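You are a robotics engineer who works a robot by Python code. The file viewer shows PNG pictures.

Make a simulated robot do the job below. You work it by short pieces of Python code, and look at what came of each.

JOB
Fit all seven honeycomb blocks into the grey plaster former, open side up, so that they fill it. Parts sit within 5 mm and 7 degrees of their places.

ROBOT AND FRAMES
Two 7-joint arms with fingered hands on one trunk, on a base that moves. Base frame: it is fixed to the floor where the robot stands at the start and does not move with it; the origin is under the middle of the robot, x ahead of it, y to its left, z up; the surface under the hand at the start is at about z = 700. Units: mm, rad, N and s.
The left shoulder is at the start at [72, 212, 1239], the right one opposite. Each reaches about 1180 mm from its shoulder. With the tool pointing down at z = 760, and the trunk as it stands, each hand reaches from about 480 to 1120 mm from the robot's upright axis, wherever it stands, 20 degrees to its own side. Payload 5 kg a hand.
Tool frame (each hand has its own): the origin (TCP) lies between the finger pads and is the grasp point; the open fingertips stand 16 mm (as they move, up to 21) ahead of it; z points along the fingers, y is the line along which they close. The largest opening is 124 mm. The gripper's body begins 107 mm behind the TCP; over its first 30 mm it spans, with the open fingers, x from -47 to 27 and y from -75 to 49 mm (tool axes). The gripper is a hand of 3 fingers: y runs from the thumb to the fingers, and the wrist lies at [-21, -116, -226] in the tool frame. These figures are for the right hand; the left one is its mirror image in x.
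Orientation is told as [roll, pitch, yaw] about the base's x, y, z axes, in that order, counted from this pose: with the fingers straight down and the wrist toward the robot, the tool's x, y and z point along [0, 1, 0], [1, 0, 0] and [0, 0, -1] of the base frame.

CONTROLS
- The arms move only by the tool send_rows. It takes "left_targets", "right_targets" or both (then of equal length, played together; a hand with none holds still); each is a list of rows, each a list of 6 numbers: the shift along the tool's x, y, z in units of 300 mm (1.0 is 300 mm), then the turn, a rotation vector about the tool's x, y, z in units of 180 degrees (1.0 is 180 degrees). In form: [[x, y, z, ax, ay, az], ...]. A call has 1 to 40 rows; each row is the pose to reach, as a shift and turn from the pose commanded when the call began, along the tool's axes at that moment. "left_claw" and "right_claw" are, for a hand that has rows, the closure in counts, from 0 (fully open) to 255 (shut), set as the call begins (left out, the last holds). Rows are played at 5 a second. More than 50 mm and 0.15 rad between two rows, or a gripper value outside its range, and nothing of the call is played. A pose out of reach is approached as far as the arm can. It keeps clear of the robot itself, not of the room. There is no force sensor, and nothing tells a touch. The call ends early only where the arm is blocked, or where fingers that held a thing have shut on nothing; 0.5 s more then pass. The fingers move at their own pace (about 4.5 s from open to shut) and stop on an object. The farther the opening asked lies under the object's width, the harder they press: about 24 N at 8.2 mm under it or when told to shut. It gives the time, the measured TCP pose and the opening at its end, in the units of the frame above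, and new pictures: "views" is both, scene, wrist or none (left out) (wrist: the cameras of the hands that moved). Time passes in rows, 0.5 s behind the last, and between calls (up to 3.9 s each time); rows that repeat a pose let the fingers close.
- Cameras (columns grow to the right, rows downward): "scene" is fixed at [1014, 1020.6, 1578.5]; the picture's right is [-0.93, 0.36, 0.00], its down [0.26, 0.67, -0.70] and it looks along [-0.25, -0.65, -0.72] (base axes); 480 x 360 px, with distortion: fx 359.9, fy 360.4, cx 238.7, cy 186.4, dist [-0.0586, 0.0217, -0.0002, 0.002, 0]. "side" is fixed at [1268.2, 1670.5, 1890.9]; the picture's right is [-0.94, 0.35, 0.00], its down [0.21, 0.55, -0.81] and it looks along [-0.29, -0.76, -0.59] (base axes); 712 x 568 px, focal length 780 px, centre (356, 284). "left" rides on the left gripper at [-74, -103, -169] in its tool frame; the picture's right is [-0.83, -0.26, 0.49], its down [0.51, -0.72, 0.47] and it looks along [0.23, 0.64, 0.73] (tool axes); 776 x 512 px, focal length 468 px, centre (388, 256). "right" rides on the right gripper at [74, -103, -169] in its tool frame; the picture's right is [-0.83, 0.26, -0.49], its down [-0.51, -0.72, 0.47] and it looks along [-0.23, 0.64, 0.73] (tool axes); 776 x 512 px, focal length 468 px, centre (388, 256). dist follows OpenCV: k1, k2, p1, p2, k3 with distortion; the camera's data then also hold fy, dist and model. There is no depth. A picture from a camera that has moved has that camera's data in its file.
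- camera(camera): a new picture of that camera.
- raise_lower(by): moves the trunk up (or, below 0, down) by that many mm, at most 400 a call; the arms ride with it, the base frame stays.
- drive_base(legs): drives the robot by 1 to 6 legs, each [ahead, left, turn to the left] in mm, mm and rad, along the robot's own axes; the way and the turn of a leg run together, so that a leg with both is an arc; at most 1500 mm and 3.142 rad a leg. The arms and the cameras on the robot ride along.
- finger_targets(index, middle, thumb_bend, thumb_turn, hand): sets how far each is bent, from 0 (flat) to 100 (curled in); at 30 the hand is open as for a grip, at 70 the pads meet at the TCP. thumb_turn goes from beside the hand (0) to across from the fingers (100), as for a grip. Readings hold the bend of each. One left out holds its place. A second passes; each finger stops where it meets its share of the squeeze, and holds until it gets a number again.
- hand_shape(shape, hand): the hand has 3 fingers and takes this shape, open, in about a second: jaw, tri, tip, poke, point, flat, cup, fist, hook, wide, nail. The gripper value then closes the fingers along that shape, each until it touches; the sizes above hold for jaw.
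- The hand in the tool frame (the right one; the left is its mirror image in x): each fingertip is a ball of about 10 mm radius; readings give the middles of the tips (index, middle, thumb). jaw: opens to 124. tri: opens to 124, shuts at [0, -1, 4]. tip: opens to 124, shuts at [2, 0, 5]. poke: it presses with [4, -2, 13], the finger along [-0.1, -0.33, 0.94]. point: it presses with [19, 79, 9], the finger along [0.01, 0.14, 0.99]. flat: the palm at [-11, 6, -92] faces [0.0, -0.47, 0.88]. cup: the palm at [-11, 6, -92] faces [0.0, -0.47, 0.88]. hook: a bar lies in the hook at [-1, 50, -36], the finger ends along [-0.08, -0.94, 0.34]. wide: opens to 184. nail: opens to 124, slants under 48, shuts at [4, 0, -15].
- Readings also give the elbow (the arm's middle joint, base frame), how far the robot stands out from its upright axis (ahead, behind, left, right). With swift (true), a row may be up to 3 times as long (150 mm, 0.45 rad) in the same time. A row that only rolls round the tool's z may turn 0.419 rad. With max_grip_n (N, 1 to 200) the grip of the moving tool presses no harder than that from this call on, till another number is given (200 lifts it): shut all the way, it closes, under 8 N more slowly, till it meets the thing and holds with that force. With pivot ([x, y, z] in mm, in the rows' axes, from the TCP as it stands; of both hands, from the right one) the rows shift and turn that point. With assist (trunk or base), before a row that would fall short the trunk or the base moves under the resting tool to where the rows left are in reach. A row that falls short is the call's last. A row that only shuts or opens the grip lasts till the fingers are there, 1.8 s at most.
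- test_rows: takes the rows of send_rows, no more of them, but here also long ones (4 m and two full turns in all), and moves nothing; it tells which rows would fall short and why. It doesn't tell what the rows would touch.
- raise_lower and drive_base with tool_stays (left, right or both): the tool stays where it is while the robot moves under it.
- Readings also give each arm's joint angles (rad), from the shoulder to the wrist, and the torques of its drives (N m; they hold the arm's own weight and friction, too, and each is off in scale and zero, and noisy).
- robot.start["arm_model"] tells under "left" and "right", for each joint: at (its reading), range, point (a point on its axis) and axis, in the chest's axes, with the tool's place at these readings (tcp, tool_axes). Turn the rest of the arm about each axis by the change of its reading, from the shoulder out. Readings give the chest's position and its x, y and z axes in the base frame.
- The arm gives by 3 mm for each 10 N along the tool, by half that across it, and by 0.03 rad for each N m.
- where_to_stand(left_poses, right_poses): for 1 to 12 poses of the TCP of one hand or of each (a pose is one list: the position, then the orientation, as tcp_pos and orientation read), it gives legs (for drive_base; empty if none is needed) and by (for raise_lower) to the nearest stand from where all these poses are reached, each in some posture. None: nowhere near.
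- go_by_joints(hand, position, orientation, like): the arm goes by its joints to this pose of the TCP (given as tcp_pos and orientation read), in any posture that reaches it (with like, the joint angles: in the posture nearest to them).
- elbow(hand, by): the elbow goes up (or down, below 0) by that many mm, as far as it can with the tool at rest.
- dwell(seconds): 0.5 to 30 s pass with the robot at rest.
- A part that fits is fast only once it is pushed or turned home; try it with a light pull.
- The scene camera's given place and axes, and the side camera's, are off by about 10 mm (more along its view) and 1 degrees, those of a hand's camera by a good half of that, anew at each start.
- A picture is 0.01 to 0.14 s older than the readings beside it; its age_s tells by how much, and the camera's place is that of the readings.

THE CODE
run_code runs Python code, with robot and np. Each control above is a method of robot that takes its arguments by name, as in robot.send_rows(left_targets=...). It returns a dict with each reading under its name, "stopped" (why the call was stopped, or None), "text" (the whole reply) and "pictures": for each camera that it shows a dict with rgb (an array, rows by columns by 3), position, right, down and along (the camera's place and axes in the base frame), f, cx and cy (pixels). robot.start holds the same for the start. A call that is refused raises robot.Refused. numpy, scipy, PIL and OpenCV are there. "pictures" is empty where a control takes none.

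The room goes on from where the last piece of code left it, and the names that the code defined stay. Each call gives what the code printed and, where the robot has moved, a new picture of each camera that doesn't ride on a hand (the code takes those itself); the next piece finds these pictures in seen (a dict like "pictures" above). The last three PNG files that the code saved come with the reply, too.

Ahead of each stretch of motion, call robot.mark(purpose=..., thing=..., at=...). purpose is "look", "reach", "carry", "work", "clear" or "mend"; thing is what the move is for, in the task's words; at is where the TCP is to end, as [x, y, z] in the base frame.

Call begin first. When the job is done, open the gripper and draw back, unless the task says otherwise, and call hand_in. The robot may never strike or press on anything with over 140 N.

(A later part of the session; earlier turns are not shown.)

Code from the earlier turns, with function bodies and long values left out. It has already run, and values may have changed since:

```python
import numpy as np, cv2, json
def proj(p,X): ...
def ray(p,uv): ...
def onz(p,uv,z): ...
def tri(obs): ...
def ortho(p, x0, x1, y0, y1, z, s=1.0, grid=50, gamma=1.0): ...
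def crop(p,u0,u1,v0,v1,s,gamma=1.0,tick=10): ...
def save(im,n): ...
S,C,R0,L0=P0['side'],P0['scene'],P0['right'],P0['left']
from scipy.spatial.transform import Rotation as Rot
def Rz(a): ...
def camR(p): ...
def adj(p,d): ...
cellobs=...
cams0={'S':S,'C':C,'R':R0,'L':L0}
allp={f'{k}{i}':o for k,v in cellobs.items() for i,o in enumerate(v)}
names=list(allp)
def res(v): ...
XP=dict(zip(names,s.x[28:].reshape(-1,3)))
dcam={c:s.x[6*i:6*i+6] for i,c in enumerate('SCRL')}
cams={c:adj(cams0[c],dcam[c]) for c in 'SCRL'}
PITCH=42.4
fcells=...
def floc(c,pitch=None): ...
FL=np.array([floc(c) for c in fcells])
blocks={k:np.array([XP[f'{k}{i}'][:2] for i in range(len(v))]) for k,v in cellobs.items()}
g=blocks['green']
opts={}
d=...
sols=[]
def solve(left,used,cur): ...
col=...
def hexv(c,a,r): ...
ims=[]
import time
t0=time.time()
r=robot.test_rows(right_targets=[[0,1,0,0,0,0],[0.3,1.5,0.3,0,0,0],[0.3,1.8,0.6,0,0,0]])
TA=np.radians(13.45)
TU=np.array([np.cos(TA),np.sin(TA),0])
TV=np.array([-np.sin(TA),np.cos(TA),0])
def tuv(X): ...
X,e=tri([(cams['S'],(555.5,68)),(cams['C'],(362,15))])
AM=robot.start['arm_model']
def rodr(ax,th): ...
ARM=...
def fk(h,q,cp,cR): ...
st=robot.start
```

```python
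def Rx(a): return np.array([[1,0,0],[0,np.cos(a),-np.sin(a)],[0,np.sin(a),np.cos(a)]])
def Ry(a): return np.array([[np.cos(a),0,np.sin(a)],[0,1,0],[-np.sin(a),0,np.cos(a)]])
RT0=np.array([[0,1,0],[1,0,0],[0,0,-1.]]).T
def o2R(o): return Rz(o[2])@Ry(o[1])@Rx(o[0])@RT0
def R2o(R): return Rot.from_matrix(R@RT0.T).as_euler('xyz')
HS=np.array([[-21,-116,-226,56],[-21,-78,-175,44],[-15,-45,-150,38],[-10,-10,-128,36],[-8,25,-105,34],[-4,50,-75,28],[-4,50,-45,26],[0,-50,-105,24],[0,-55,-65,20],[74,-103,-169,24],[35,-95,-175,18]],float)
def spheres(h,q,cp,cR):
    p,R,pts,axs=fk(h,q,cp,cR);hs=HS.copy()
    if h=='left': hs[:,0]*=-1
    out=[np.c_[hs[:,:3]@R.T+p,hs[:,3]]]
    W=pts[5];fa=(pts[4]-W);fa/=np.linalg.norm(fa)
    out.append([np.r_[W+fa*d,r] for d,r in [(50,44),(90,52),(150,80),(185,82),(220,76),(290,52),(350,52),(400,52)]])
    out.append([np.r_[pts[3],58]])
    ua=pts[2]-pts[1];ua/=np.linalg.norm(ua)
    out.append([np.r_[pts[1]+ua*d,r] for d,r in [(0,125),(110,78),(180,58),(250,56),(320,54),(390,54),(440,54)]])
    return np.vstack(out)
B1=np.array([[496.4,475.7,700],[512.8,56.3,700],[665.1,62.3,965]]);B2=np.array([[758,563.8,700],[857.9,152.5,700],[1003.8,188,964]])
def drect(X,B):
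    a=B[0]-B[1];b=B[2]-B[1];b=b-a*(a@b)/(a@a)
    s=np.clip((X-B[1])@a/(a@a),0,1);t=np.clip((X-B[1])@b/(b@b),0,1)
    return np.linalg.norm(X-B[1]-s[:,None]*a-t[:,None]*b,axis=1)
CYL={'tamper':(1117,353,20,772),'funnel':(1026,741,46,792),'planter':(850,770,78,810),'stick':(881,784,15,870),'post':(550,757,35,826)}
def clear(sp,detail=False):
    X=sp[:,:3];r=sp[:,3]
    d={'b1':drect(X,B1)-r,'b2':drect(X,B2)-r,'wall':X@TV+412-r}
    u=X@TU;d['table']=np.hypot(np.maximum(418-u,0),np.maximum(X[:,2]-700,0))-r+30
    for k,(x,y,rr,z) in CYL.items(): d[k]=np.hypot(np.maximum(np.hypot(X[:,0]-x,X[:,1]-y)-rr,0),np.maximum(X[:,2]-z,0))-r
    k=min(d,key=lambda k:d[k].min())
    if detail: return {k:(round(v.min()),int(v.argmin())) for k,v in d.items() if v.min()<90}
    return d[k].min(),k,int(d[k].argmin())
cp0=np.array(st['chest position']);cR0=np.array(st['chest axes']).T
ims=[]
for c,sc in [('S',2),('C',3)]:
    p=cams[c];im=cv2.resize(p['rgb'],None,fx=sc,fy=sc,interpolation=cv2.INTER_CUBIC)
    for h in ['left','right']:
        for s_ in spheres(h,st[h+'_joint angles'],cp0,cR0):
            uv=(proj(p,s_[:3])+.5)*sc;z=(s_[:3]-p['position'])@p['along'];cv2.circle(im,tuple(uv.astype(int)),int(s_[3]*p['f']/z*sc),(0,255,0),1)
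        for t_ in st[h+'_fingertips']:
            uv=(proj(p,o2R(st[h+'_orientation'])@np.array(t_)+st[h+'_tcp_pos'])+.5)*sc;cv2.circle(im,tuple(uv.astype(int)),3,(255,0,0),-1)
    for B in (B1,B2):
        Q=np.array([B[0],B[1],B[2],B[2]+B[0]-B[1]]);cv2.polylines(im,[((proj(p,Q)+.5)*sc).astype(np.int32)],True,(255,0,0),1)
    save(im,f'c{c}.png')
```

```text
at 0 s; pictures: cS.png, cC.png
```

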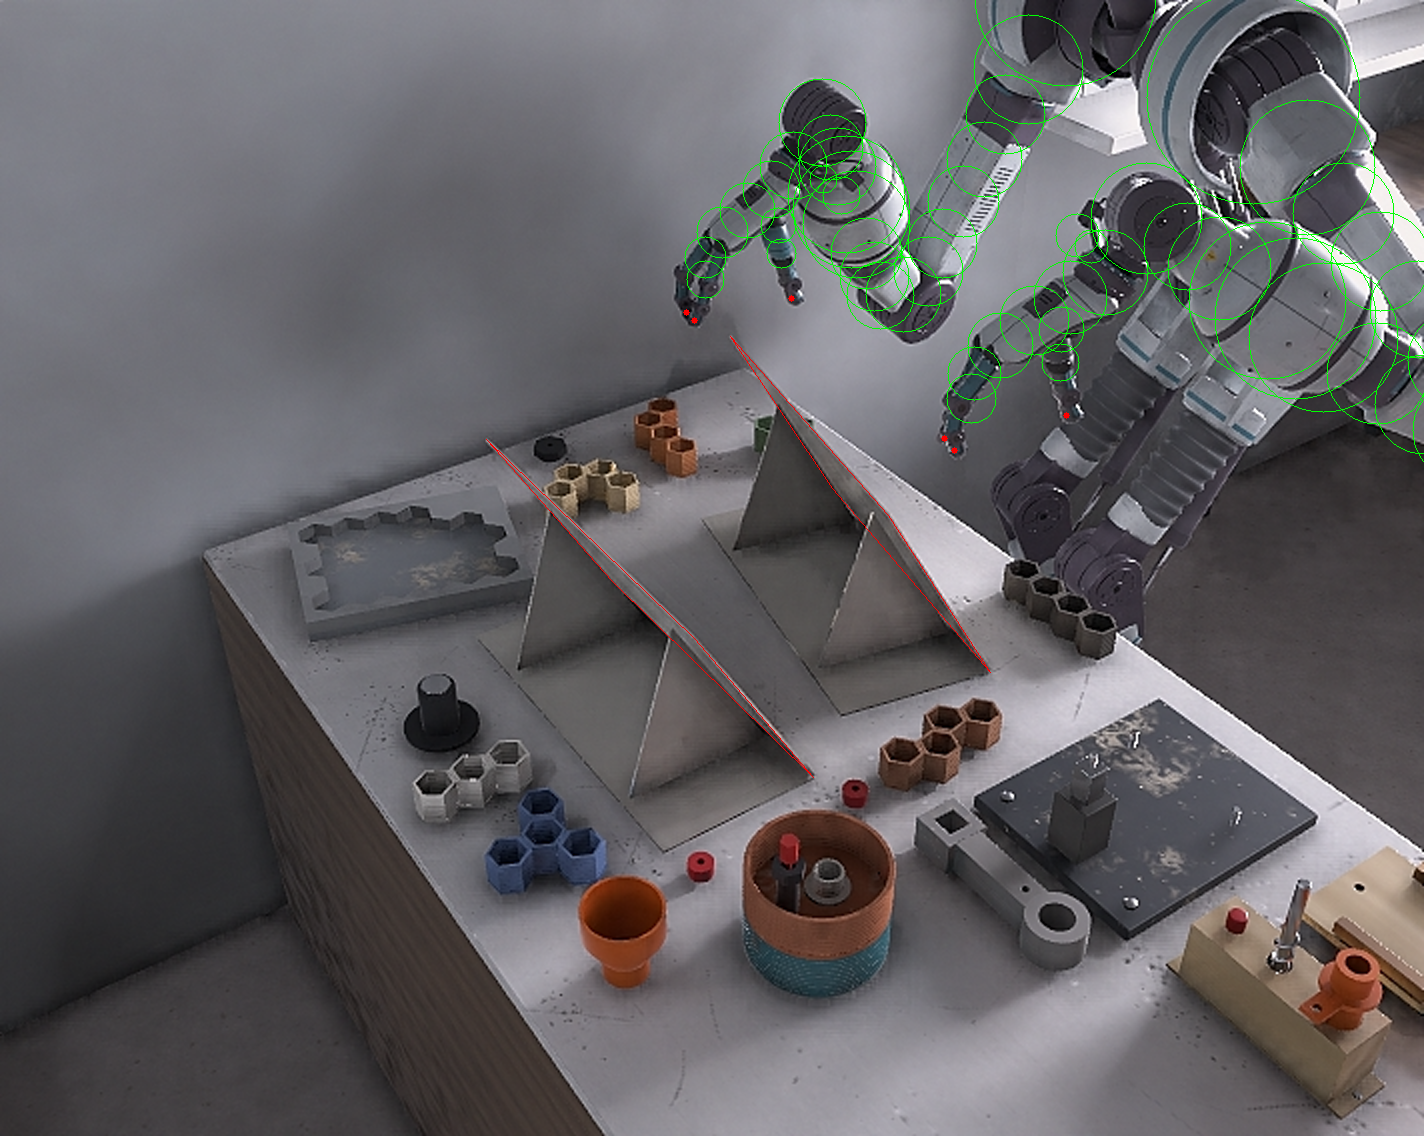

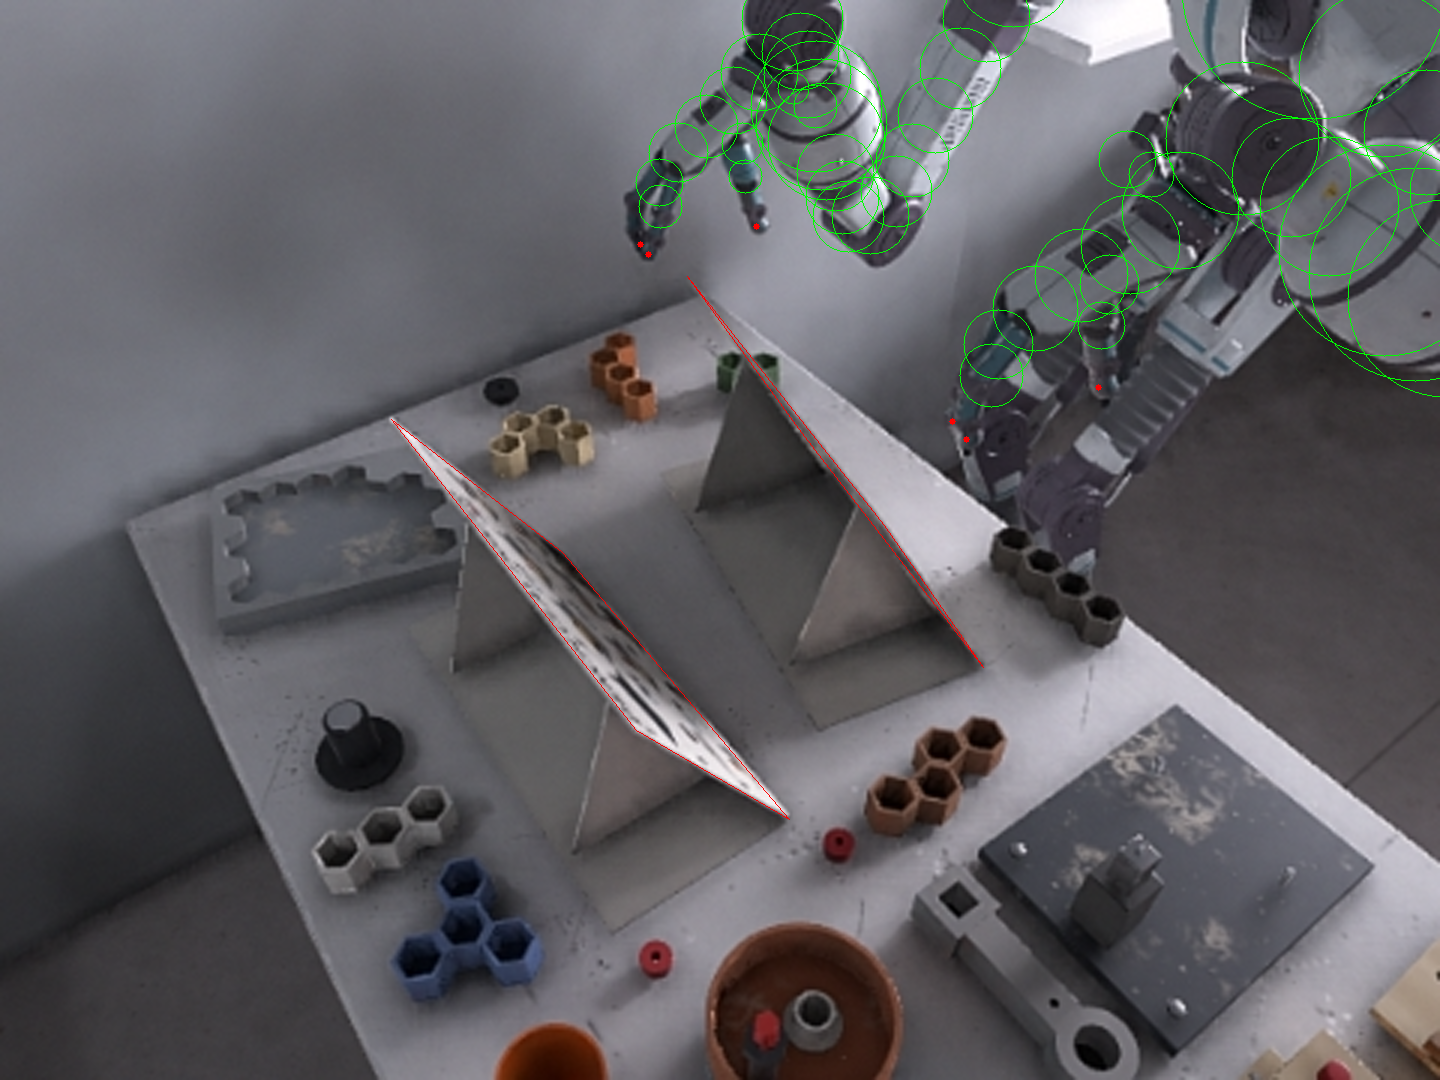

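```python
def wrap(a): return (np.asarray(a)+np.pi)%(2*np.pi)-np.pi
def spheres(h,q,cp,cR):
    p,R,pts,axs=fk(h,q,cp,cR);hs=HS.copy()
    if h=='left': hs[:,0]*=-1
    out=[np.c_[hs[:,:3]@R.T+p,hs[:,3]]]
    W=pts[5];fa=(pts[4]-W);fa/=np.linalg.norm(fa)
    out.append(np.c_[W+fa*FAS[:,:1],FAS[:,1]])
    out.append([np.r_[pts[3],70]])
    ua=pts[2]-pts[1];ua/=np.linalg.norm(ua)
    out.append(np.c_[pts[1]+ua*UAS[:,:1],UAS[:,1]])
    return np.vstack(out)
FAS=np.array([(50,42),(95,50),(160,78),(200,80),(235,76),(300,50),(350,50),(400,52)],float)
UAS=np.array([(0,125),(110,78),(180,58),(250,56),(320,54),(390,54),(440,54)],float)
Z={h:fk(h,np.zeros(7),np.zeros(3),np.eye(3)) for h in ARM}
print(Z['left'][3],Z['left'][1])
def euler3(M,a1,a2,a3):
    # all solutions of M=rot(a1,x)rot(a2,y)rot(a3,z) for signed principal axes
    idx=[int(np.abs(a).argmax()) for a in (a1,a2,a3)];sg=np.array([np.sign(a[i]) for a,i in zip((a1,a2,a3),idx)])
    e=Rot.from_matrix(M).as_euler(''.join('XYZ'[i] for i in idx))
    e2=np.array([e[0]+np.pi,-e[1] if idx[0]==idx[2] else np.pi-e[1],e[2]+np.pi])
    return [wrap(e*sg),wrap(e2*sg)]
import warnings;warnings.filterwarnings('ignore')
def swframe(h,n):
    dn=np.array([0,0,-1.]);dn=dn-n*(n@dn);dn/=np.linalg.norm(dn);out=np.cross(dn,n)*(1 if h=='right' else -1)
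    return dn,out
def swivel(h,q,cp,cR):
    pts=fk(h,q,cp,cR)[2];n=pts[5]-pts[1];n/=np.linalg.norm(n);dn,out=swframe(h,n);e=pts[3]-pts[1];return np.arctan2(e@out,e@dn)
def ik(h,p,R,cp,cR,sw,dmax=900):
    p0,Rt,pts,axs=Z[h];W=p+R@(Rt.T@(pts[5]-p0));Sh=cp+cR@pts[1];d=np.linalg.norm(W-Sh)
    if d>dmax: return []
    e=pts[3]-pts[1];f=pts[5]-pts[3];a=np.linalg.norm(e);b=np.linalg.norm(f)
    cs=(d*d-a*a-b*b)/(2*a*b)
    if abs(cs)>1: return []
    q4=np.arccos(cs)+np.arccos(e@f/a/b)
    R4=rodr(axs[3],q4);w=e+R4@f;w/=np.linalg.norm(w);k=e-w*(w@e);k/=np.linalg.norm(k)
    n=(W-Sh)/d;dn,out=swframe(h,n);kk=np.cos(sw)*dn+np.sin(sw)*out
    M=cR.T@np.stack([n,kk,np.cross(n,kk)],1)@np.stack([w,k,np.cross(w,k)],0)
    N=(M@R4).T@cR.T@R@Rt.T;rng=ARM[h]['rng'];res_=[]
    for s1 in euler3(M,*axs[:3]):
        if (s1<rng[:3,0]).any() or (s1>rng[:3,1]).any(): continue
        for s2 in euler3(N,*axs[4:]):
            q=np.r_[s1,q4,s2]
            if (q>=rng[:,0]).all() and (q<=rng[:,1]).all(): res_.append(q)
    return res_
def margin(h,q): r=ARM[h]['rng'];return min((q-r[:,0]).min(),(r[:,1]-q).min())
for h in ARM:
    q=np.array(st[h+'_joint angles']);sw=swivel(h,q,cp0,cR0);print(np.degrees(sw),ik(h,np.array(st[h+'_tcp_pos']),o2R(st[h+'_orientation']),cp0,cR0,sw),q)
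def chest(x,y,th,dz=0):
    return np.array([x,y,0])+Rz(th)@np.array([56.5-0.35*dz,0,1249+dz]),Rz(th)@Ry(np.arcsin(.457)-dz*0.0012)
def stand(u,v,hd,dz=0):
    X=u*TU+v*TV;return chest(X[0],X[1],np.radians(hd),dz)
def scan(h,p,yaw,ch,sws=range(0,200,10),minc=20,tilt=0):
    R=o2R([0,np.radians(tilt),np.radians(yaw)]);o=[]
    for sw in sws:
        for q in ik(h,np.array(p,float),R,*ch,np.radians(sw)):
            if margin(h,q)>.08: o.append((clear(spheres(h,q,*ch)),sw,q))
    if not o: return 'x'
    b=max(o,key=lambda t:t[0][0]);ok=[t[1] for t in o if t[0][0]>minc]
    return f"{b[0][0]:.0f}{b[0][1]}#{b[0][2]}"+(f"[{min(ok)}-{max(ok)}]" if ok else '')
FO=np.array([987,111.]);FY=np.radians(-1.3)
FW=FO+np.array([floc(c,42) for c in fcells])@Rz(FY)[:2,:2].T
sol=sols[0]
for k in blocks: print(k,blocks[k].mean(0),FW[list(sol[k])].mean(0),opts[k][sol[k]])
for nm,ch in [('u150 v0 h60',stand(150,0,60)),('u200 v100 h70',stand(200,100,70))]:
    print(nm)
    for k in blocks:
        print(' ',k,'pick ',{y:scan('right',[*blocks[k].mean(0),735],y,ch) for y in range(-120,181,30)})
        print(' ',k,'place',{y:scan('right',[*FW[list(sol[k])].mean(0),747],y,ch) for y in range(-120,181,30)})
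```

```text
[[ 0. -1.  0.]
 [ 1.  0.  0.]
 [-0. -0.  1.]
 [-0. -1. -0.]
 [-0.  0.  1.]
 [-0. -1. -0.]
 [-0. -0.  1.]] [[ 0.     0.799 -0.602]
 [ 1.    -0.     0.   ]
 [-0.    -0.602 -0.799]]
59.02780758395618 [array([ 0.151,  1.057,  0.616,  2.428,  1.076, -1.527,  0.491]), array([ 0.151,  1.057,  0.616,  2.428, -2.066,  1.527, -2.65 ])] [ 0.15   1.058  0.62   2.429  1.079 -1.527  0.494]
13.061393029686363 [array([ 0.818,  0.112, -0.375,  2.322, -0.011, -2.   ,  0.386])] [ 0.819  0.112 -0.375  2.323 -0.01  -2.002  0.386]
cream [833.562 -28.305] [1011.799   46.768] [(-115, [17, 11, 6, 7])]
orange [ 695.409 -119.126] [1084.868   26.919] [(76, [12, 13, 14, 20])]
brown [616.749 581.927] [1185.211   51.928] [(-113, [21, 16, 10, 5]), (67, [5, 10, 16, 21])]
dark [376.125 417.123] [1049.984  109.571] [(-104, [0, 1, 2, 3]), (76, [3, 2, 1, 0])]
white [1107.212  459.899] [1151.656  -38.266] [(169, [23, 24, 25]), (-11, [25, 24, 23])]
blue [1060.409  575.664] [1133.137   71.301] [(161, [9, 4, 8, 15]), (-79, [9, 8, 15, 4]), (41, [9, 15, 4, 8])]
green [539.67  -51.908] [1068.228  -12.118] [(85, [18, 19, 22]), (-155, [22, 18, 19]), (-35, [19, 22, 18])]
u150 v0 h60
  cream pick  {-120: '84table#6[150-180]', -90: '84table#6[150-180]', -60: '36b1#0[150-180]', -30: '21b1#0[20-190]', 0: '65b1#9[10-170]', 30: '75table#18[0-190]', 60: '36wall#0[0-190]', 90: '17wall#0', 120: '29wall#0[190-190]', 150: '42wall#9[170-190]', 180: '71wall#9[160-190]'}
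  cream place {-120: '1b2#0', -90: '-26b2#0', -60: '19b2#9', -30: '-0b2#9', 0: '58b2#9[10-190]', 30: '96table#6[10-190]', 60: '68wall#0[10-190]', 90: '48wall#0[10-190]', 120: '61wall#0[30-190]', 150: '74wall#9[150-190]', 180: '92b2#4[130-190]'}
  orange pick  {-120: '44b1#0[170-190]', -90: '10b1#0', -60: 'x', -30: 'x', 0: 'x', 30: '25wall#0[0-40]', 60: '-20wall#0', 90: '-40wall#13', 120: '-37wall#13', 150: '-14wall#9', 180: '14wall#9'}
  orange place {-120: '75b2#0[110-190]', -90: '20b2#0', -60: '16b2#0', -30: '40b2#9[10-190]', 0: '56b2#9[10-190]', 30: '77wall#0[10-190]', 60: '31wall#0[0-190]', 90: '12wall#0', 120: '25wall#0[170-190]', 150: '37wall#9[140-190]', 180: '66wall#9[90-190]'}
  brown pick  {-120: '39b1#5[110-130]', -90: '43b1#5[110-130]', -60: '53b1#4[110-130]', -30: '58post#9[110-130]', 0: '51b1#13[0-130]', 30: '23b1#1[0-130]', 60: '-14b1#1', 90: '-48b1#0', 120: '-15b1#9', 150: '24b1#9[70-130]', 180: '69b1#13[70-130]'}
  brown place {-120: 'x', -90: '72b2#13[40-190]', -60: '59b2#0[20-190]', -30: '64b2#0[20-190]', 0: '86b2#9[10-190]', 30: '78wall#0[10-190]', 60: '32wall#0[0-190]', 90: '13wall#0', 120: 'x', 150: 'x', 180: 'x'}
  dark pick  {-120: '82b1#9[100-130]', -90: '84table#6[90-130]', -60: '84table#6[90-130]', -30: '84table#6[100-130]', 0: '77b1#6[100-130]', 30: '80b1#6[0-120]', 60: '84table#6[0-120]', 90: '73table#18[0-120]', 120: '60table#18[0-120]', 150: '38table#18[0-120]', 180: '29b1#13[120-120]'}
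  dark place {-120: '35b2#1[110-180]', -90: '-21b2#0', -60: '-29b2#0', -30: '-13b2#10', 0: '1b2#9', 30: '49b2#9[10-190]', 60: '86b2#3[10-190]', 90: '77b2#4[10-190]', 120: '65b2#5[30-190]', 150: '53b2#5[50-190]', 180: '60b2#4[80-190]'}
  white pick  {-120: 'x', -90: 'x', -60: 'x', -30: '4b2#12', 0: '-9b2#0', 30: '3b2#0', 60: '30b2#12[140-160]', 90: '23tamper#8[170-170]', 120: 'x', 150: 'x', 180: 'x'}
  white place {-120: '45wall#5[80-190]', -90: '31wall#5[10-190]', -60: '30wall#5[10-190]', -30: '42wall#5[10-190]', 0: '57wall#0[10-190]', 30: '-2wall#0', 60: '-48wall#0', 90: '-67wall#0', 120: 'x', 150: 'x', 180: 'x'}
  blue pick  {-120: 'x', -90: 'x', -60: 'x', -30: '-12b2#11', 0: '-27b2#0', 30: '-15b2#0', 60: '14b2#12', 90: '6b2#13', 120: 'x', 150: 'x', 180: 'x'}
  blue place {-120: '62b2#13[90-190]', -90: '53b2#0[80-190]', -60: '4b2#0', -30: '24b2#0[20-190]', 0: '36b2#9[10-190]', 30: '78b2#9[10-190]', 60: '63wall#0[0-190]', 90: '44wall#0[0-190]', 120: '57wall#0[10-190]', 150: 'x', 180: 'x'}
  green pick  {-120: 'x', -90: 'x', -60: 'x', -30: 'x', 0: 'x', 30: 'x', 60: 'x', 90: 'x', 120: '24wall#19[50-50]', 150: '70b1#6[190-190]', 180: '37b1#0[170-190]'}
  green place {-120: '81b2#0[130-190]', -90: '39b2#0[140-190]', -60: '55b2#0[20-190]', -30: '63b2#9[10-190]', 0: '95b2#9[10-190]', 30: '43wall#0[0-190]', 60: '-3wall#0', 90: '-22wall#0', 120: '-9wall#0', 150: '3wall#9', 180: '32wall#9[130-190]'}
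u200 v100 h70
  cream pick  {-120: '84table#6[140-190]', -90: '84table#6[150-190]', -60: '36b1#0[60-190]', -30: '21b1#0[40-190]', 0: '65b1#9[30-190]', 30: '78b1#9[20-190]', 60: '36wall#0[20-190]', 90: '17wall#0', 120: '29wall#0[180-190]', 150: '42wall#9[160-190]', 180: '71wall#9[150-190]'}
  cream place {-120: '1b2#0', -90: '-26b2#0', -60: '19b2#9', -30: '-0b2#9', 0: '58b2#9[30-190]', 30: '96table#6[20-190]', 60: '68wall#0[20-190]', 90: '48wall#0[20-190]', 120: '61wall#0[50-190]', 150: '74wall#9[70-190]', 180: '92b2#4[90-190]'}
  orange pick  {-120: '44b1#0[170-190]', -90: '10b1#0', -60: '42b1#0[50-190]', -30: '42b1#9[0-90]', 0: '84table#6[0-90]', 30: '25wall#0[10-80]', 60: '-20wall#0', 90: '-39wall#0', 120: '-27wall#13', 150: '-14wall#9', 180: '14wall#9'}
  orange place {-120: '75b2#0[90-190]', -90: '20b2#0', -60: '16b2#0', -30: '40b2#9[30-190]', 0: '56b2#9[30-190]', 30: '77wall#0[30-190]', 60: '31wall#0[20-190]', 90: '12wall#0', 120: '25wall#0[40-190]', 150: '37wall#9[70-190]', 180: '66wall#9[90-190]'}
  brown pick  {-120: '39b1#5[90-130]', -90: '43b1#5[100-130]', -60: '53b1#4[110-130]', -30: '50b1#13[110-120]', 0: '25b1#13[0-120]', 30: '23b1#1[0-130]', 60: '-14b1#1', 90: '-48b1#0', 120: '-15b1#9', 150: '24b1#9[70-150]', 180: '72b1#9[70-140]'}
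  brown place {-120: '83b2#13[80-190]', -90: '78b2#13[60-190]', -60: '59b2#0[40-190]', -30: '64b2#0[40-190]', 0: '86b2#9[30-190]', 30: '78wall#0[30-190]', 60: '32wall#0[30-190]', 90: '13wall#0', 120: 'x', 150: 'x', 180: 'x'}
  dark pick  {-120: '60b1#14[110-120]', -90: '84table#6[100-120]', -60: '84table#6[90-120]', -30: '84table#6[90-120]', 0: '77b1#6[100-120]', 30: 'x', 60: 'x', 90: 'x', 120: 'x', 150: 'x', 180: '30b1#13[130-130]'}
  dark place {-120: '35b2#1[110-190]', -90: '-21b2#0', -60: '-28b2#0', -30: '-13b2#10', 0: '1b2#9', 30: '49b2#9[30-190]', 60: '86b2#3[30-190]', 90: '77b2#4[30-190]', 120: '65b2#5[40-190]', 150: '53b2#5[70-190]', 180: '60b2#4[90-190]'}
  white pick  {-120: 'x', -90: '13tamper#6', -60: '18tamper#6', -30: '10b2#0', 0: '-9b2#0', 30: '3b2#0', 60: '37tamper#8[130-190]', 90: '23tamper#8[120-190]', 120: '30tamper#8[110-190]', 150: 'x', 180: 'x'}
  white place {-120: '45wall#5[80-190]', -90: '31wall#5[40-190]', -60: '30wall#5[30-190]', -30: '42wall#5[30-190]', 0: '58wall#0[20-190]', 30: '-2wall#0', 60: '-48wall#0', 90: '-67wall#0', 120: 'x', 150: 'x', 180: 'x'}
  blue pick  {-120: 'x', -90: '22b2#13[140-140]', -60: '30b2#12[140-150]', -30: '-7b2#0', 0: '-27b2#0', 30: '-15b2#0', 60: '25b2#9[130-180]', 90: '49b2#9[120-190]', 120: '49funnel#6[110-190]', 150: 'x', 180: 'x'}
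  blue place {-120: '75b2#13[90-190]', -90: '53b2#0[70-190]', -60: '4b2#0', -30: '24b2#0[40-190]', 0: '37b2#9[30-190]', 30: '78b2#9[30-190]', 60: '63wall#0[30-190]', 90: '44wall#0[30-190]', 120: '57wall#0[40-190]', 150: '69wall#9[70-150]', 180: '96table#6[90-150]'}
  green pick  {-120: 'x', -90: 'x', -60: 'x', -30: 'x', 0: 'x', 30: 'x', 60: '42b1#5[110-110]', 90: '35b1#6[90-100]', 120: '47b1#6[70-90]', 150: '51wall#18[80-190]', 180: '37b1#0[180-190]'}
  green place {-120: '82b2#0[90-190]', -90: '39b2#0[120-190]', -60: '55b2#0[30-190]', -30: '63b2#9[30-180]', 0: '95b2#9[30-190]', 30: '43wall#0[20-190]', 60: '-3wall#0', 90: '-22wall#0', 120: '-9wall#0', 150: '3wall#9', 180: '32wall#9[90-190]'}
at 0 s; pictures: none, as the robot has not moved
```

```python
for u in (1200,1280,1360):
  for v in (-250,-100,50,200,350,500):
    X=u*TU+v*TV
    r=robot.where_to_stand(right_poses=[[X[0],X[1],745,0,0,0.25]])
    if r and r.get('legs'):
        l=np.array(r['legs']);print(u,v,r['legs'],r['by'],tuv(np.array([l[:,0].sum(),l[:,1].sum(),0])))
    else: print(u,v,r and r['text'])
save(np.hstack([crop(R0,390,520,160,300,5,.7,20),crop(R0,260,390,290,430,5,.8,20)]),'c1.png')
save(np.vstack([crop(R0,135,285,432,512,8,.6,20),crop(L0,255,405,170,290,8,.7,20)]),'c2.png')
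```

```text
1200 -250 [[150.0, -75.0, 0.0], [0.0, 0.0, 0.524]] -400.0 [ 128. -108.    0.]
1200 -100 [[150.0, -75.0, 0.0], [0.0, 0.0, 1.047]] -200.0 [ 128. -108.    0.]
1200 50 [[75.0, 75.0, 0.0], [0.0, 0.0, 1.047]] -400.0 [90. 55.  0.]
1200 200 [[75.0, 150.0, 0.0], [0.0, 0.0, 1.047]] -300.0 [108. 128.   0.]
1200 350 [[75.0, 225.0, 0.0], [0.0, 0.0, 1.047]] -300.0 [125. 201.   0.]
1200 500 [[0.0, 450.0, 0.0], [0.0, 0.0, 1.047]] -300.0 [105. 438.   0.]
1280 -250 [[150.0, -75.0, 0.0], [0.0, 0.0, 1.047]] -300.0 [ 128. -108.    0.]
1280 -100 [[150.0, -75.0, 0.0], [0.0, 0.0, 1.047]] -400.0 [ 128. -108.    0.]
1280 50 [[150.0, -75.0, 0.0], [0.0, 0.0, 1.047]] -400.0 [ 128. -108.    0.]
1280 200 [[75.0, 225.0, 0.0], [0.0, 0.0, 1.047]] -400.0 [125. 201.   0.]
1280 350 [[75.0, 225.0, 0.0], [0.0, 0.0, 1.047]] -400.0 [125. 201.   0.]
1280 500 [[0.0, 525.0, 0.0], [0.0, 0.0, 1.047]] -400.0 [122. 511.   0.]
1360 -250 legs: None
by: None
1360 -100 legs: None
by: None
1360 50 legs: None
by: None
1360 200 legs: None
by: None
1360 350 legs: None
by: None
1360 500 legs: None
by: None
at 0 s; pictures: scene, side, c1.png, c2.png
```

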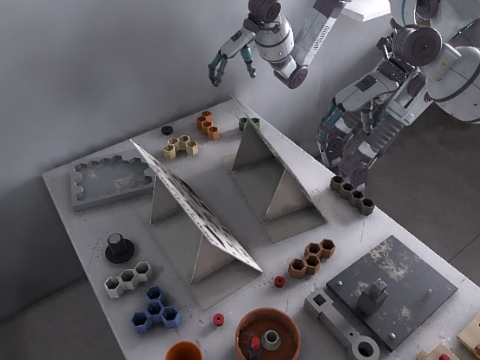

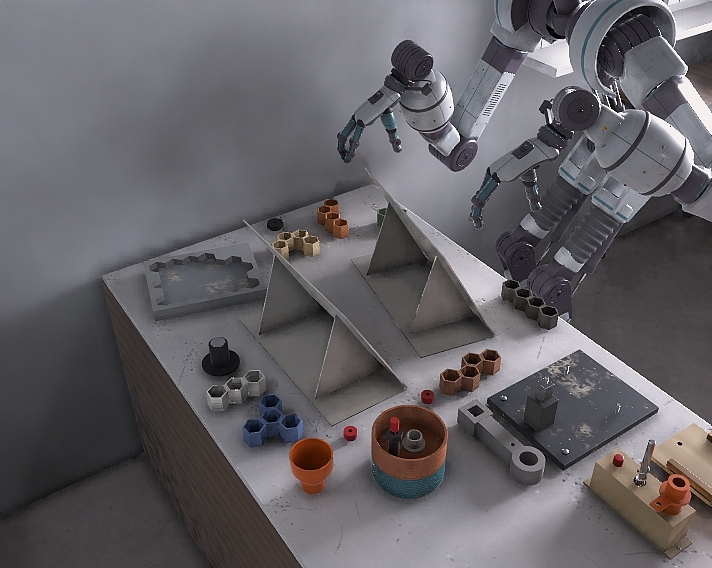

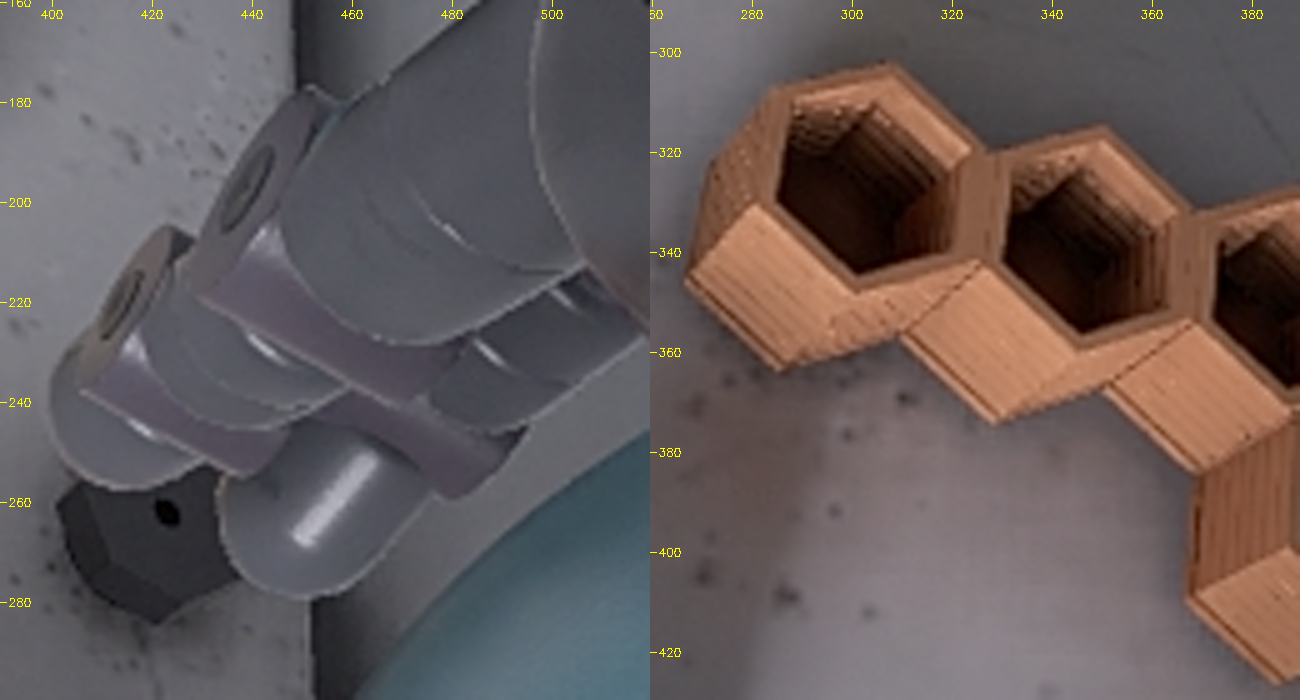

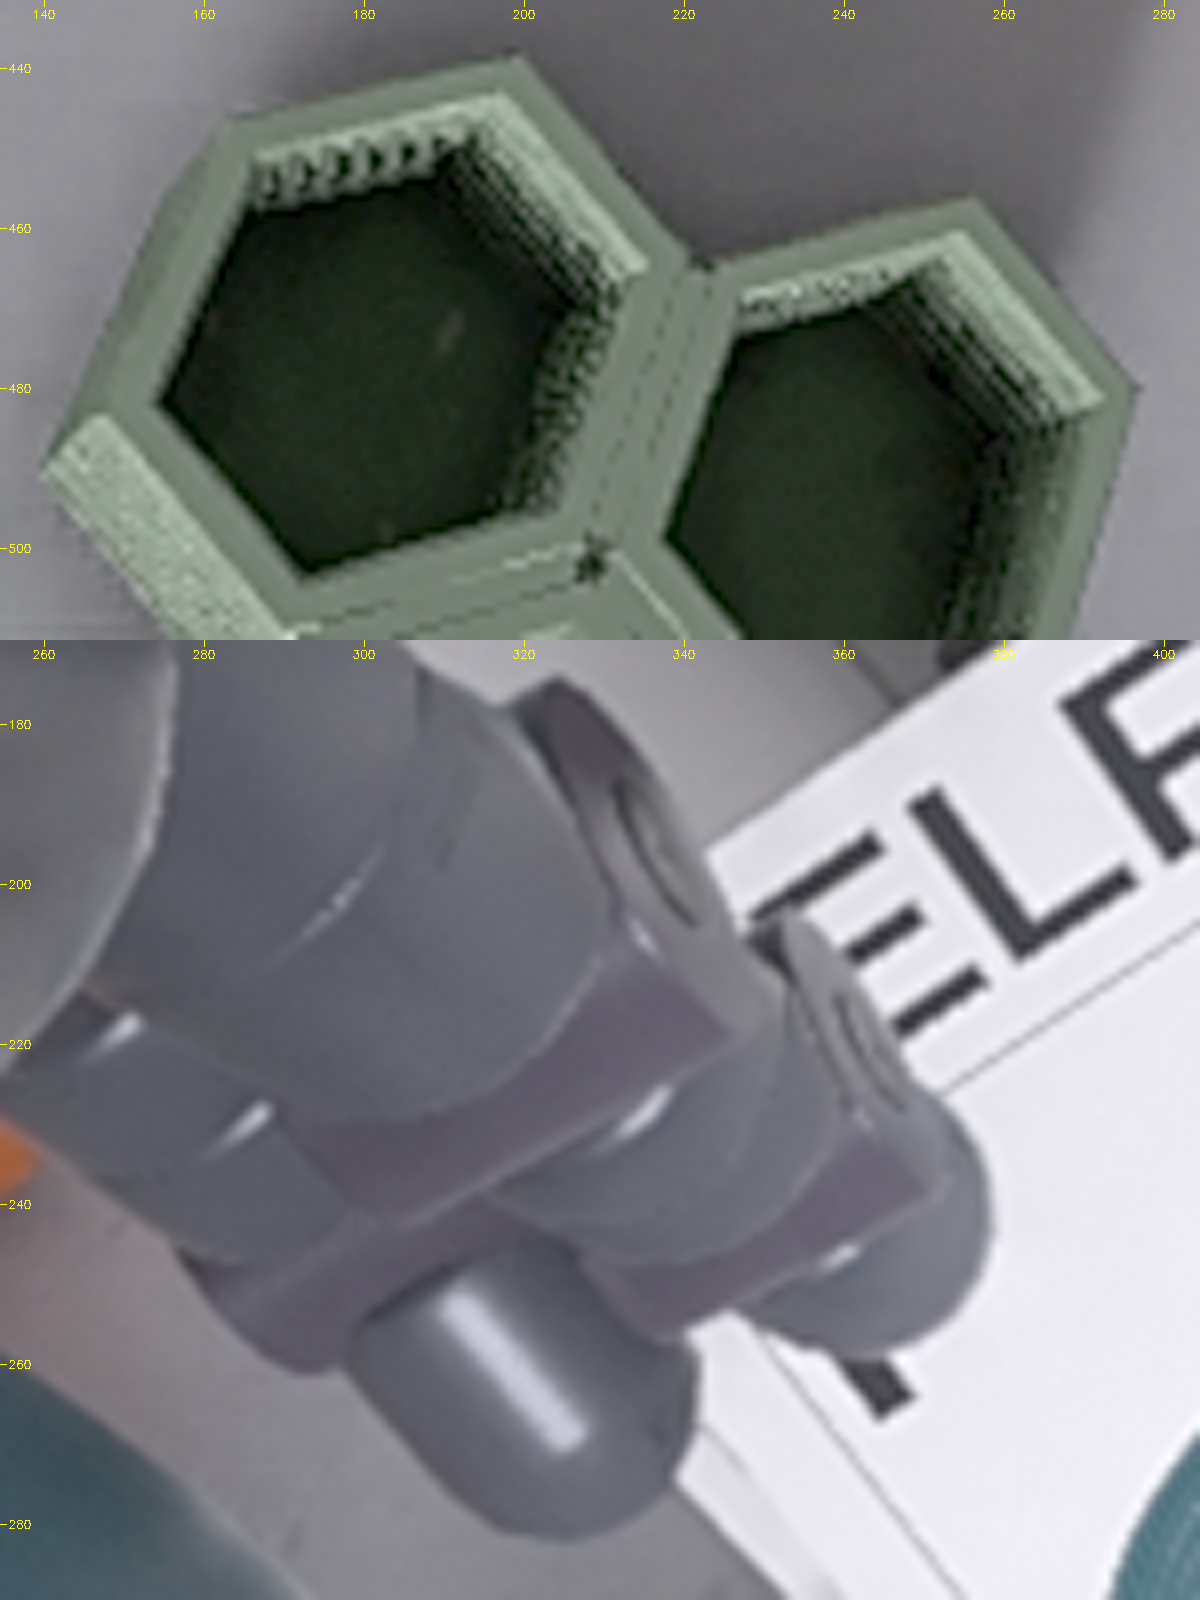

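```python
from scipy.interpolate import CubicSpline, PchipInterpolator
last=dict(robot.start);LOG=[];PICS=[]
def upd(r,tag=''):
    global last
    last={**last,**{k:v for k,v in r.items()}};LOG.append((tag,{k:v for k,v in last.items() if k not in('pictures','arm_model')}));return r
def cur(h='right'): return np.array(last[h+'_tcp_pos'],float),o2R(last[h+'_orientation'])
def curch():
    M=np.array(last['chest axes']).T;U,_,V=np.linalg.svd(M);return np.array(last['chest position'],float),U@V
def curq(h='right'): return np.array(last[h+'_joint angles'])
def show(h='right'):
    q=curq(h);ch=curch()
    print('t',last['t'],'stopped',last['stopped'],'tcp',last[h+'_tcp_pos'],'ori',np.degrees(last[h+'_orientation']).round(2),'gap',last[h+'_finger_gap'],last[h+'_fingertips'],last[h+'_bend'])
    print('  q',q,'sw %.1f'%np.degrees(swivel(h,q,*ch)),'clear',clear(spheres(h,q,*ch),True),'chest',ch[0],'base',last['robot x, y, heading'],'tq',last[h+'_joint torques'])
def Rt(yaw,roll=0,pitch=0): return o2R(np.radians([roll,pitch,yaw]))
def path(wps,start=None,v=42,w=0.125,acc=0.35,h='right',nmin=1):
    # wps: (pos,[roll,pitch,yaw] deg); smooth way through them
    p0,R0_=start or cur(h)
    K=np.array([np.r_[p0,R2o(R0_)]]+[np.r_[p,np.radians(o)] for p,o in wps])
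    K[0,5]=K[1,5]+wrap(K[0,5]-K[1,5])
    L=lambda D:np.maximum(np.linalg.norm(D[:,:3],axis=1)/v,np.linalg.norm(D[:,3:],axis=1)/w)
    s=np.r_[0,np.cumsum(L(np.diff(K,axis=0))+1e-6)]
    f=PchipInterpolator(s,K);ss=np.linspace(0,s[-1],400);Q=f(ss);l=np.r_[0,np.cumsum(L(np.diff(Q,axis=0))+1e-9)]
    lm=(l[1:]+l[:-1])/2;vel=np.minimum(1,np.sqrt(2*acc*np.minimum(lm,l[-1]-lm))+.12);t=np.r_[0,np.cumsum(np.diff(l)/vel)]
    n=max(nmin,int(np.ceil(t[-1])));Q=f(np.interp(np.arange(1,n+1)/n*t[-1],t,ss))
    return [(k[:3],o2R(k[3:])) for k in Q]
def torows(poses,ref=None,h='right'):
    p0,R0_=ref or cur(h)
    return [np.r_[R0_.T@(p-p0)/300,Rot.from_matrix(R0_.T@R).as_rotvec()/np.pi].tolist() for p,R in poses]
def jac(h,q,ch):
    p,R,pts,axs=fk(h,q,*ch);return p,R,np.vstack([np.cross(axs,p-pts).T/1000,axs.T])
def simik(poses,q=None,ch=None,h='right'):
    q=(curq(h) if q is None else q).copy();ch=ch or curch();out=[];rng=ARM[h]['rng']
    for p,R in poses:
        for it in range(14):
            pc,Rc,J=jac(h,q,ch);e=np.r_[(p-pc)/1000,Rot.from_matrix(R@Rc.T).as_rotvec()]
            dq=J.T@np.linalg.solve(J@J.T+1e-5*np.eye(6),e)
            lock=((q<=rng[:,0]+1e-6)&(dq<0))|((q>=rng[:,1]-1e-6)&(dq>0))
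            if lock.any(): J[:,lock]=0;dq=J.T@np.linalg.solve(J@J.T+1e-5*np.eye(6),e)
            q=np.clip(q+dq*(.5 if it<3 else 1),rng[:,0],rng[:,1])
            if np.abs(e).max()<1e-4: break
        out.append((q.copy(),np.abs(e).max()))
    return out
def check(poses,q=None,ch=None,h='right',every=3):
    ch=ch or curch();o=simik(poses,q,ch,h);cl=[clear(spheres(h,q,*ch)) for q,e in o];im=int(np.argmin([c[0] for c in cl]))
    for i,(q,e) in enumerate(o):
        if i%every==every-1 or i in(im,len(o)-1): print('  ',i,poses[i][0].round(0),'q',q.round(2),'sw %.0f'%np.degrees(swivel(h,q,*ch)),clear(spheres(h,q,*ch),True),'ERR' if e>1e-3 else '')
    return o[-1][0]
def claw(gap): return float(np.clip(255*(1-gap/124),0,255))
CMD={'right':(np.array([597.0,-73.7,929.6]),Rt(0))}
def move(poses,gap=None,tag='',meas=False,hold=0,**kw):
    # meas: shift from the measured pose; else from the commanded one
    ref=cur() if meas else CMD['right'];rows=torows(poses,ref);rows+=[rows[-1]]*hold
    if gap is not None: kw['right_claw']=claw(gap)
    r=robot.send_rows(right_targets=rows,**kw);upd(r,tag)
    p0,R0_=CMD['right'];e=np.array(rows[-1]);CMD['right']=(p0+R0_@e[:3]*300,R0_@Rot.from_rotvec(e[3:]*np.pi).as_matrix())
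    if r['stopped']: print(r['text']);CMD['right']=cur()
    show();return r
def snap(tag):
    p=robot.camera(camera='right')['pictures']['right'];p['tag']=tag;p['tcp']=cur();p['tips']=np.array(last['right_fingertips']);PICS.append(p);return p
R0['tag']='start';R0['tcp']=cur();R0['tips']=np.array(last['right_fingertips']);PICS.append(R0)
ps=path([([549,-53,790],[0,0,5])]);check(ps,every=1);print(robot.test_rows(right_targets=torows(ps))['text'])
robot.mark(purpose='reach',thing='green honeycomb block',at=[549,-53,735])
upd(robot.hand_shape(shape='tip',hand='right'));show()
move(ps,gap=45)
p=snap('over green');save(crop(p,0,776,0,512,2,.75,50),'w.png')
```

```text
0 [591. -71. 912.] q [ 0.78  0.12 -0.39  2.33 -0.01 -1.96  0.39] sw 13 {'wall': (35, 19)} 
   1 [580. -66. 879.] q [ 0.7   0.14 -0.41  2.33 -0.02 -1.88  0.39] sw 13 {'wall': (34, 19)} 
   2 [566. -61. 840.] q [ 0.62  0.17 -0.43  2.32 -0.04 -1.79  0.4 ] sw 13 {'wall': (32, 19)} 
   3 [555. -56. 807.] q [ 0.56  0.19 -0.45  2.3  -0.05 -1.7   0.41] sw 13 {'b1': (88, 5), 'wall': (30, 19)} 
   4 [549. -53. 790.] q [ 0.53  0.2  -0.46  2.29 -0.05 -1.66  0.41] sw 13 {'b1': (85, 5), 'wall': (29, 19)} 
every row is in reach
right fingertips at the last pose, as now bent (base frame): [[618.0, -38.0, 786.0], [622.0, -62.0, 785.0], [477.0, -59.0, 788.0]]
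t 0.9 stopped None tcp [597.0, -73.7, 929.4] ori [-0.06  0.    0.  ] gap 119.1 [[1.2, 66.7, 3.6], [-12.8, -3.6, -50.3], [-0.3, -71.7, 2.4]] [32.0, 90.0, 30.0, 97.0]
  q [ 0.819  0.112 -0.375  2.323 -0.01  -2.002  0.387] sw 13.1 clear {'wall': (35, 19)} chest [  54.6    0.1 1249. ] base [-1.9, -0.7, -0.0] tq [24.93, -0.7, 1.6, 13.92, -0.36, 1.13, 0.25]
t 2.4 stopped None tcp [548.6, -52.0, 790.9] ori [-0.06  0.    4.98] gap 48.5 [[1.4, 32.2, 5.7], [-13.5, -4.5, -56.5], [0.7, -34.3, 3.7]] [55.0, 93.0, 52.0, 100.0]
  q [ 0.571  0.271 -0.511  2.297 -0.012 -1.665  0.499] sw 18.8 clear {'b1': (85, 5), 'wall': (-6, 19)} chest [  54.5    0.2 1248.9] base [-1.9, -0.7, -0.0] tq [17.68, 1.74, 2.13, 18.57, -0.35, 1.19, 0.34]
at 2 s; pictures: scene, side, w.png
```

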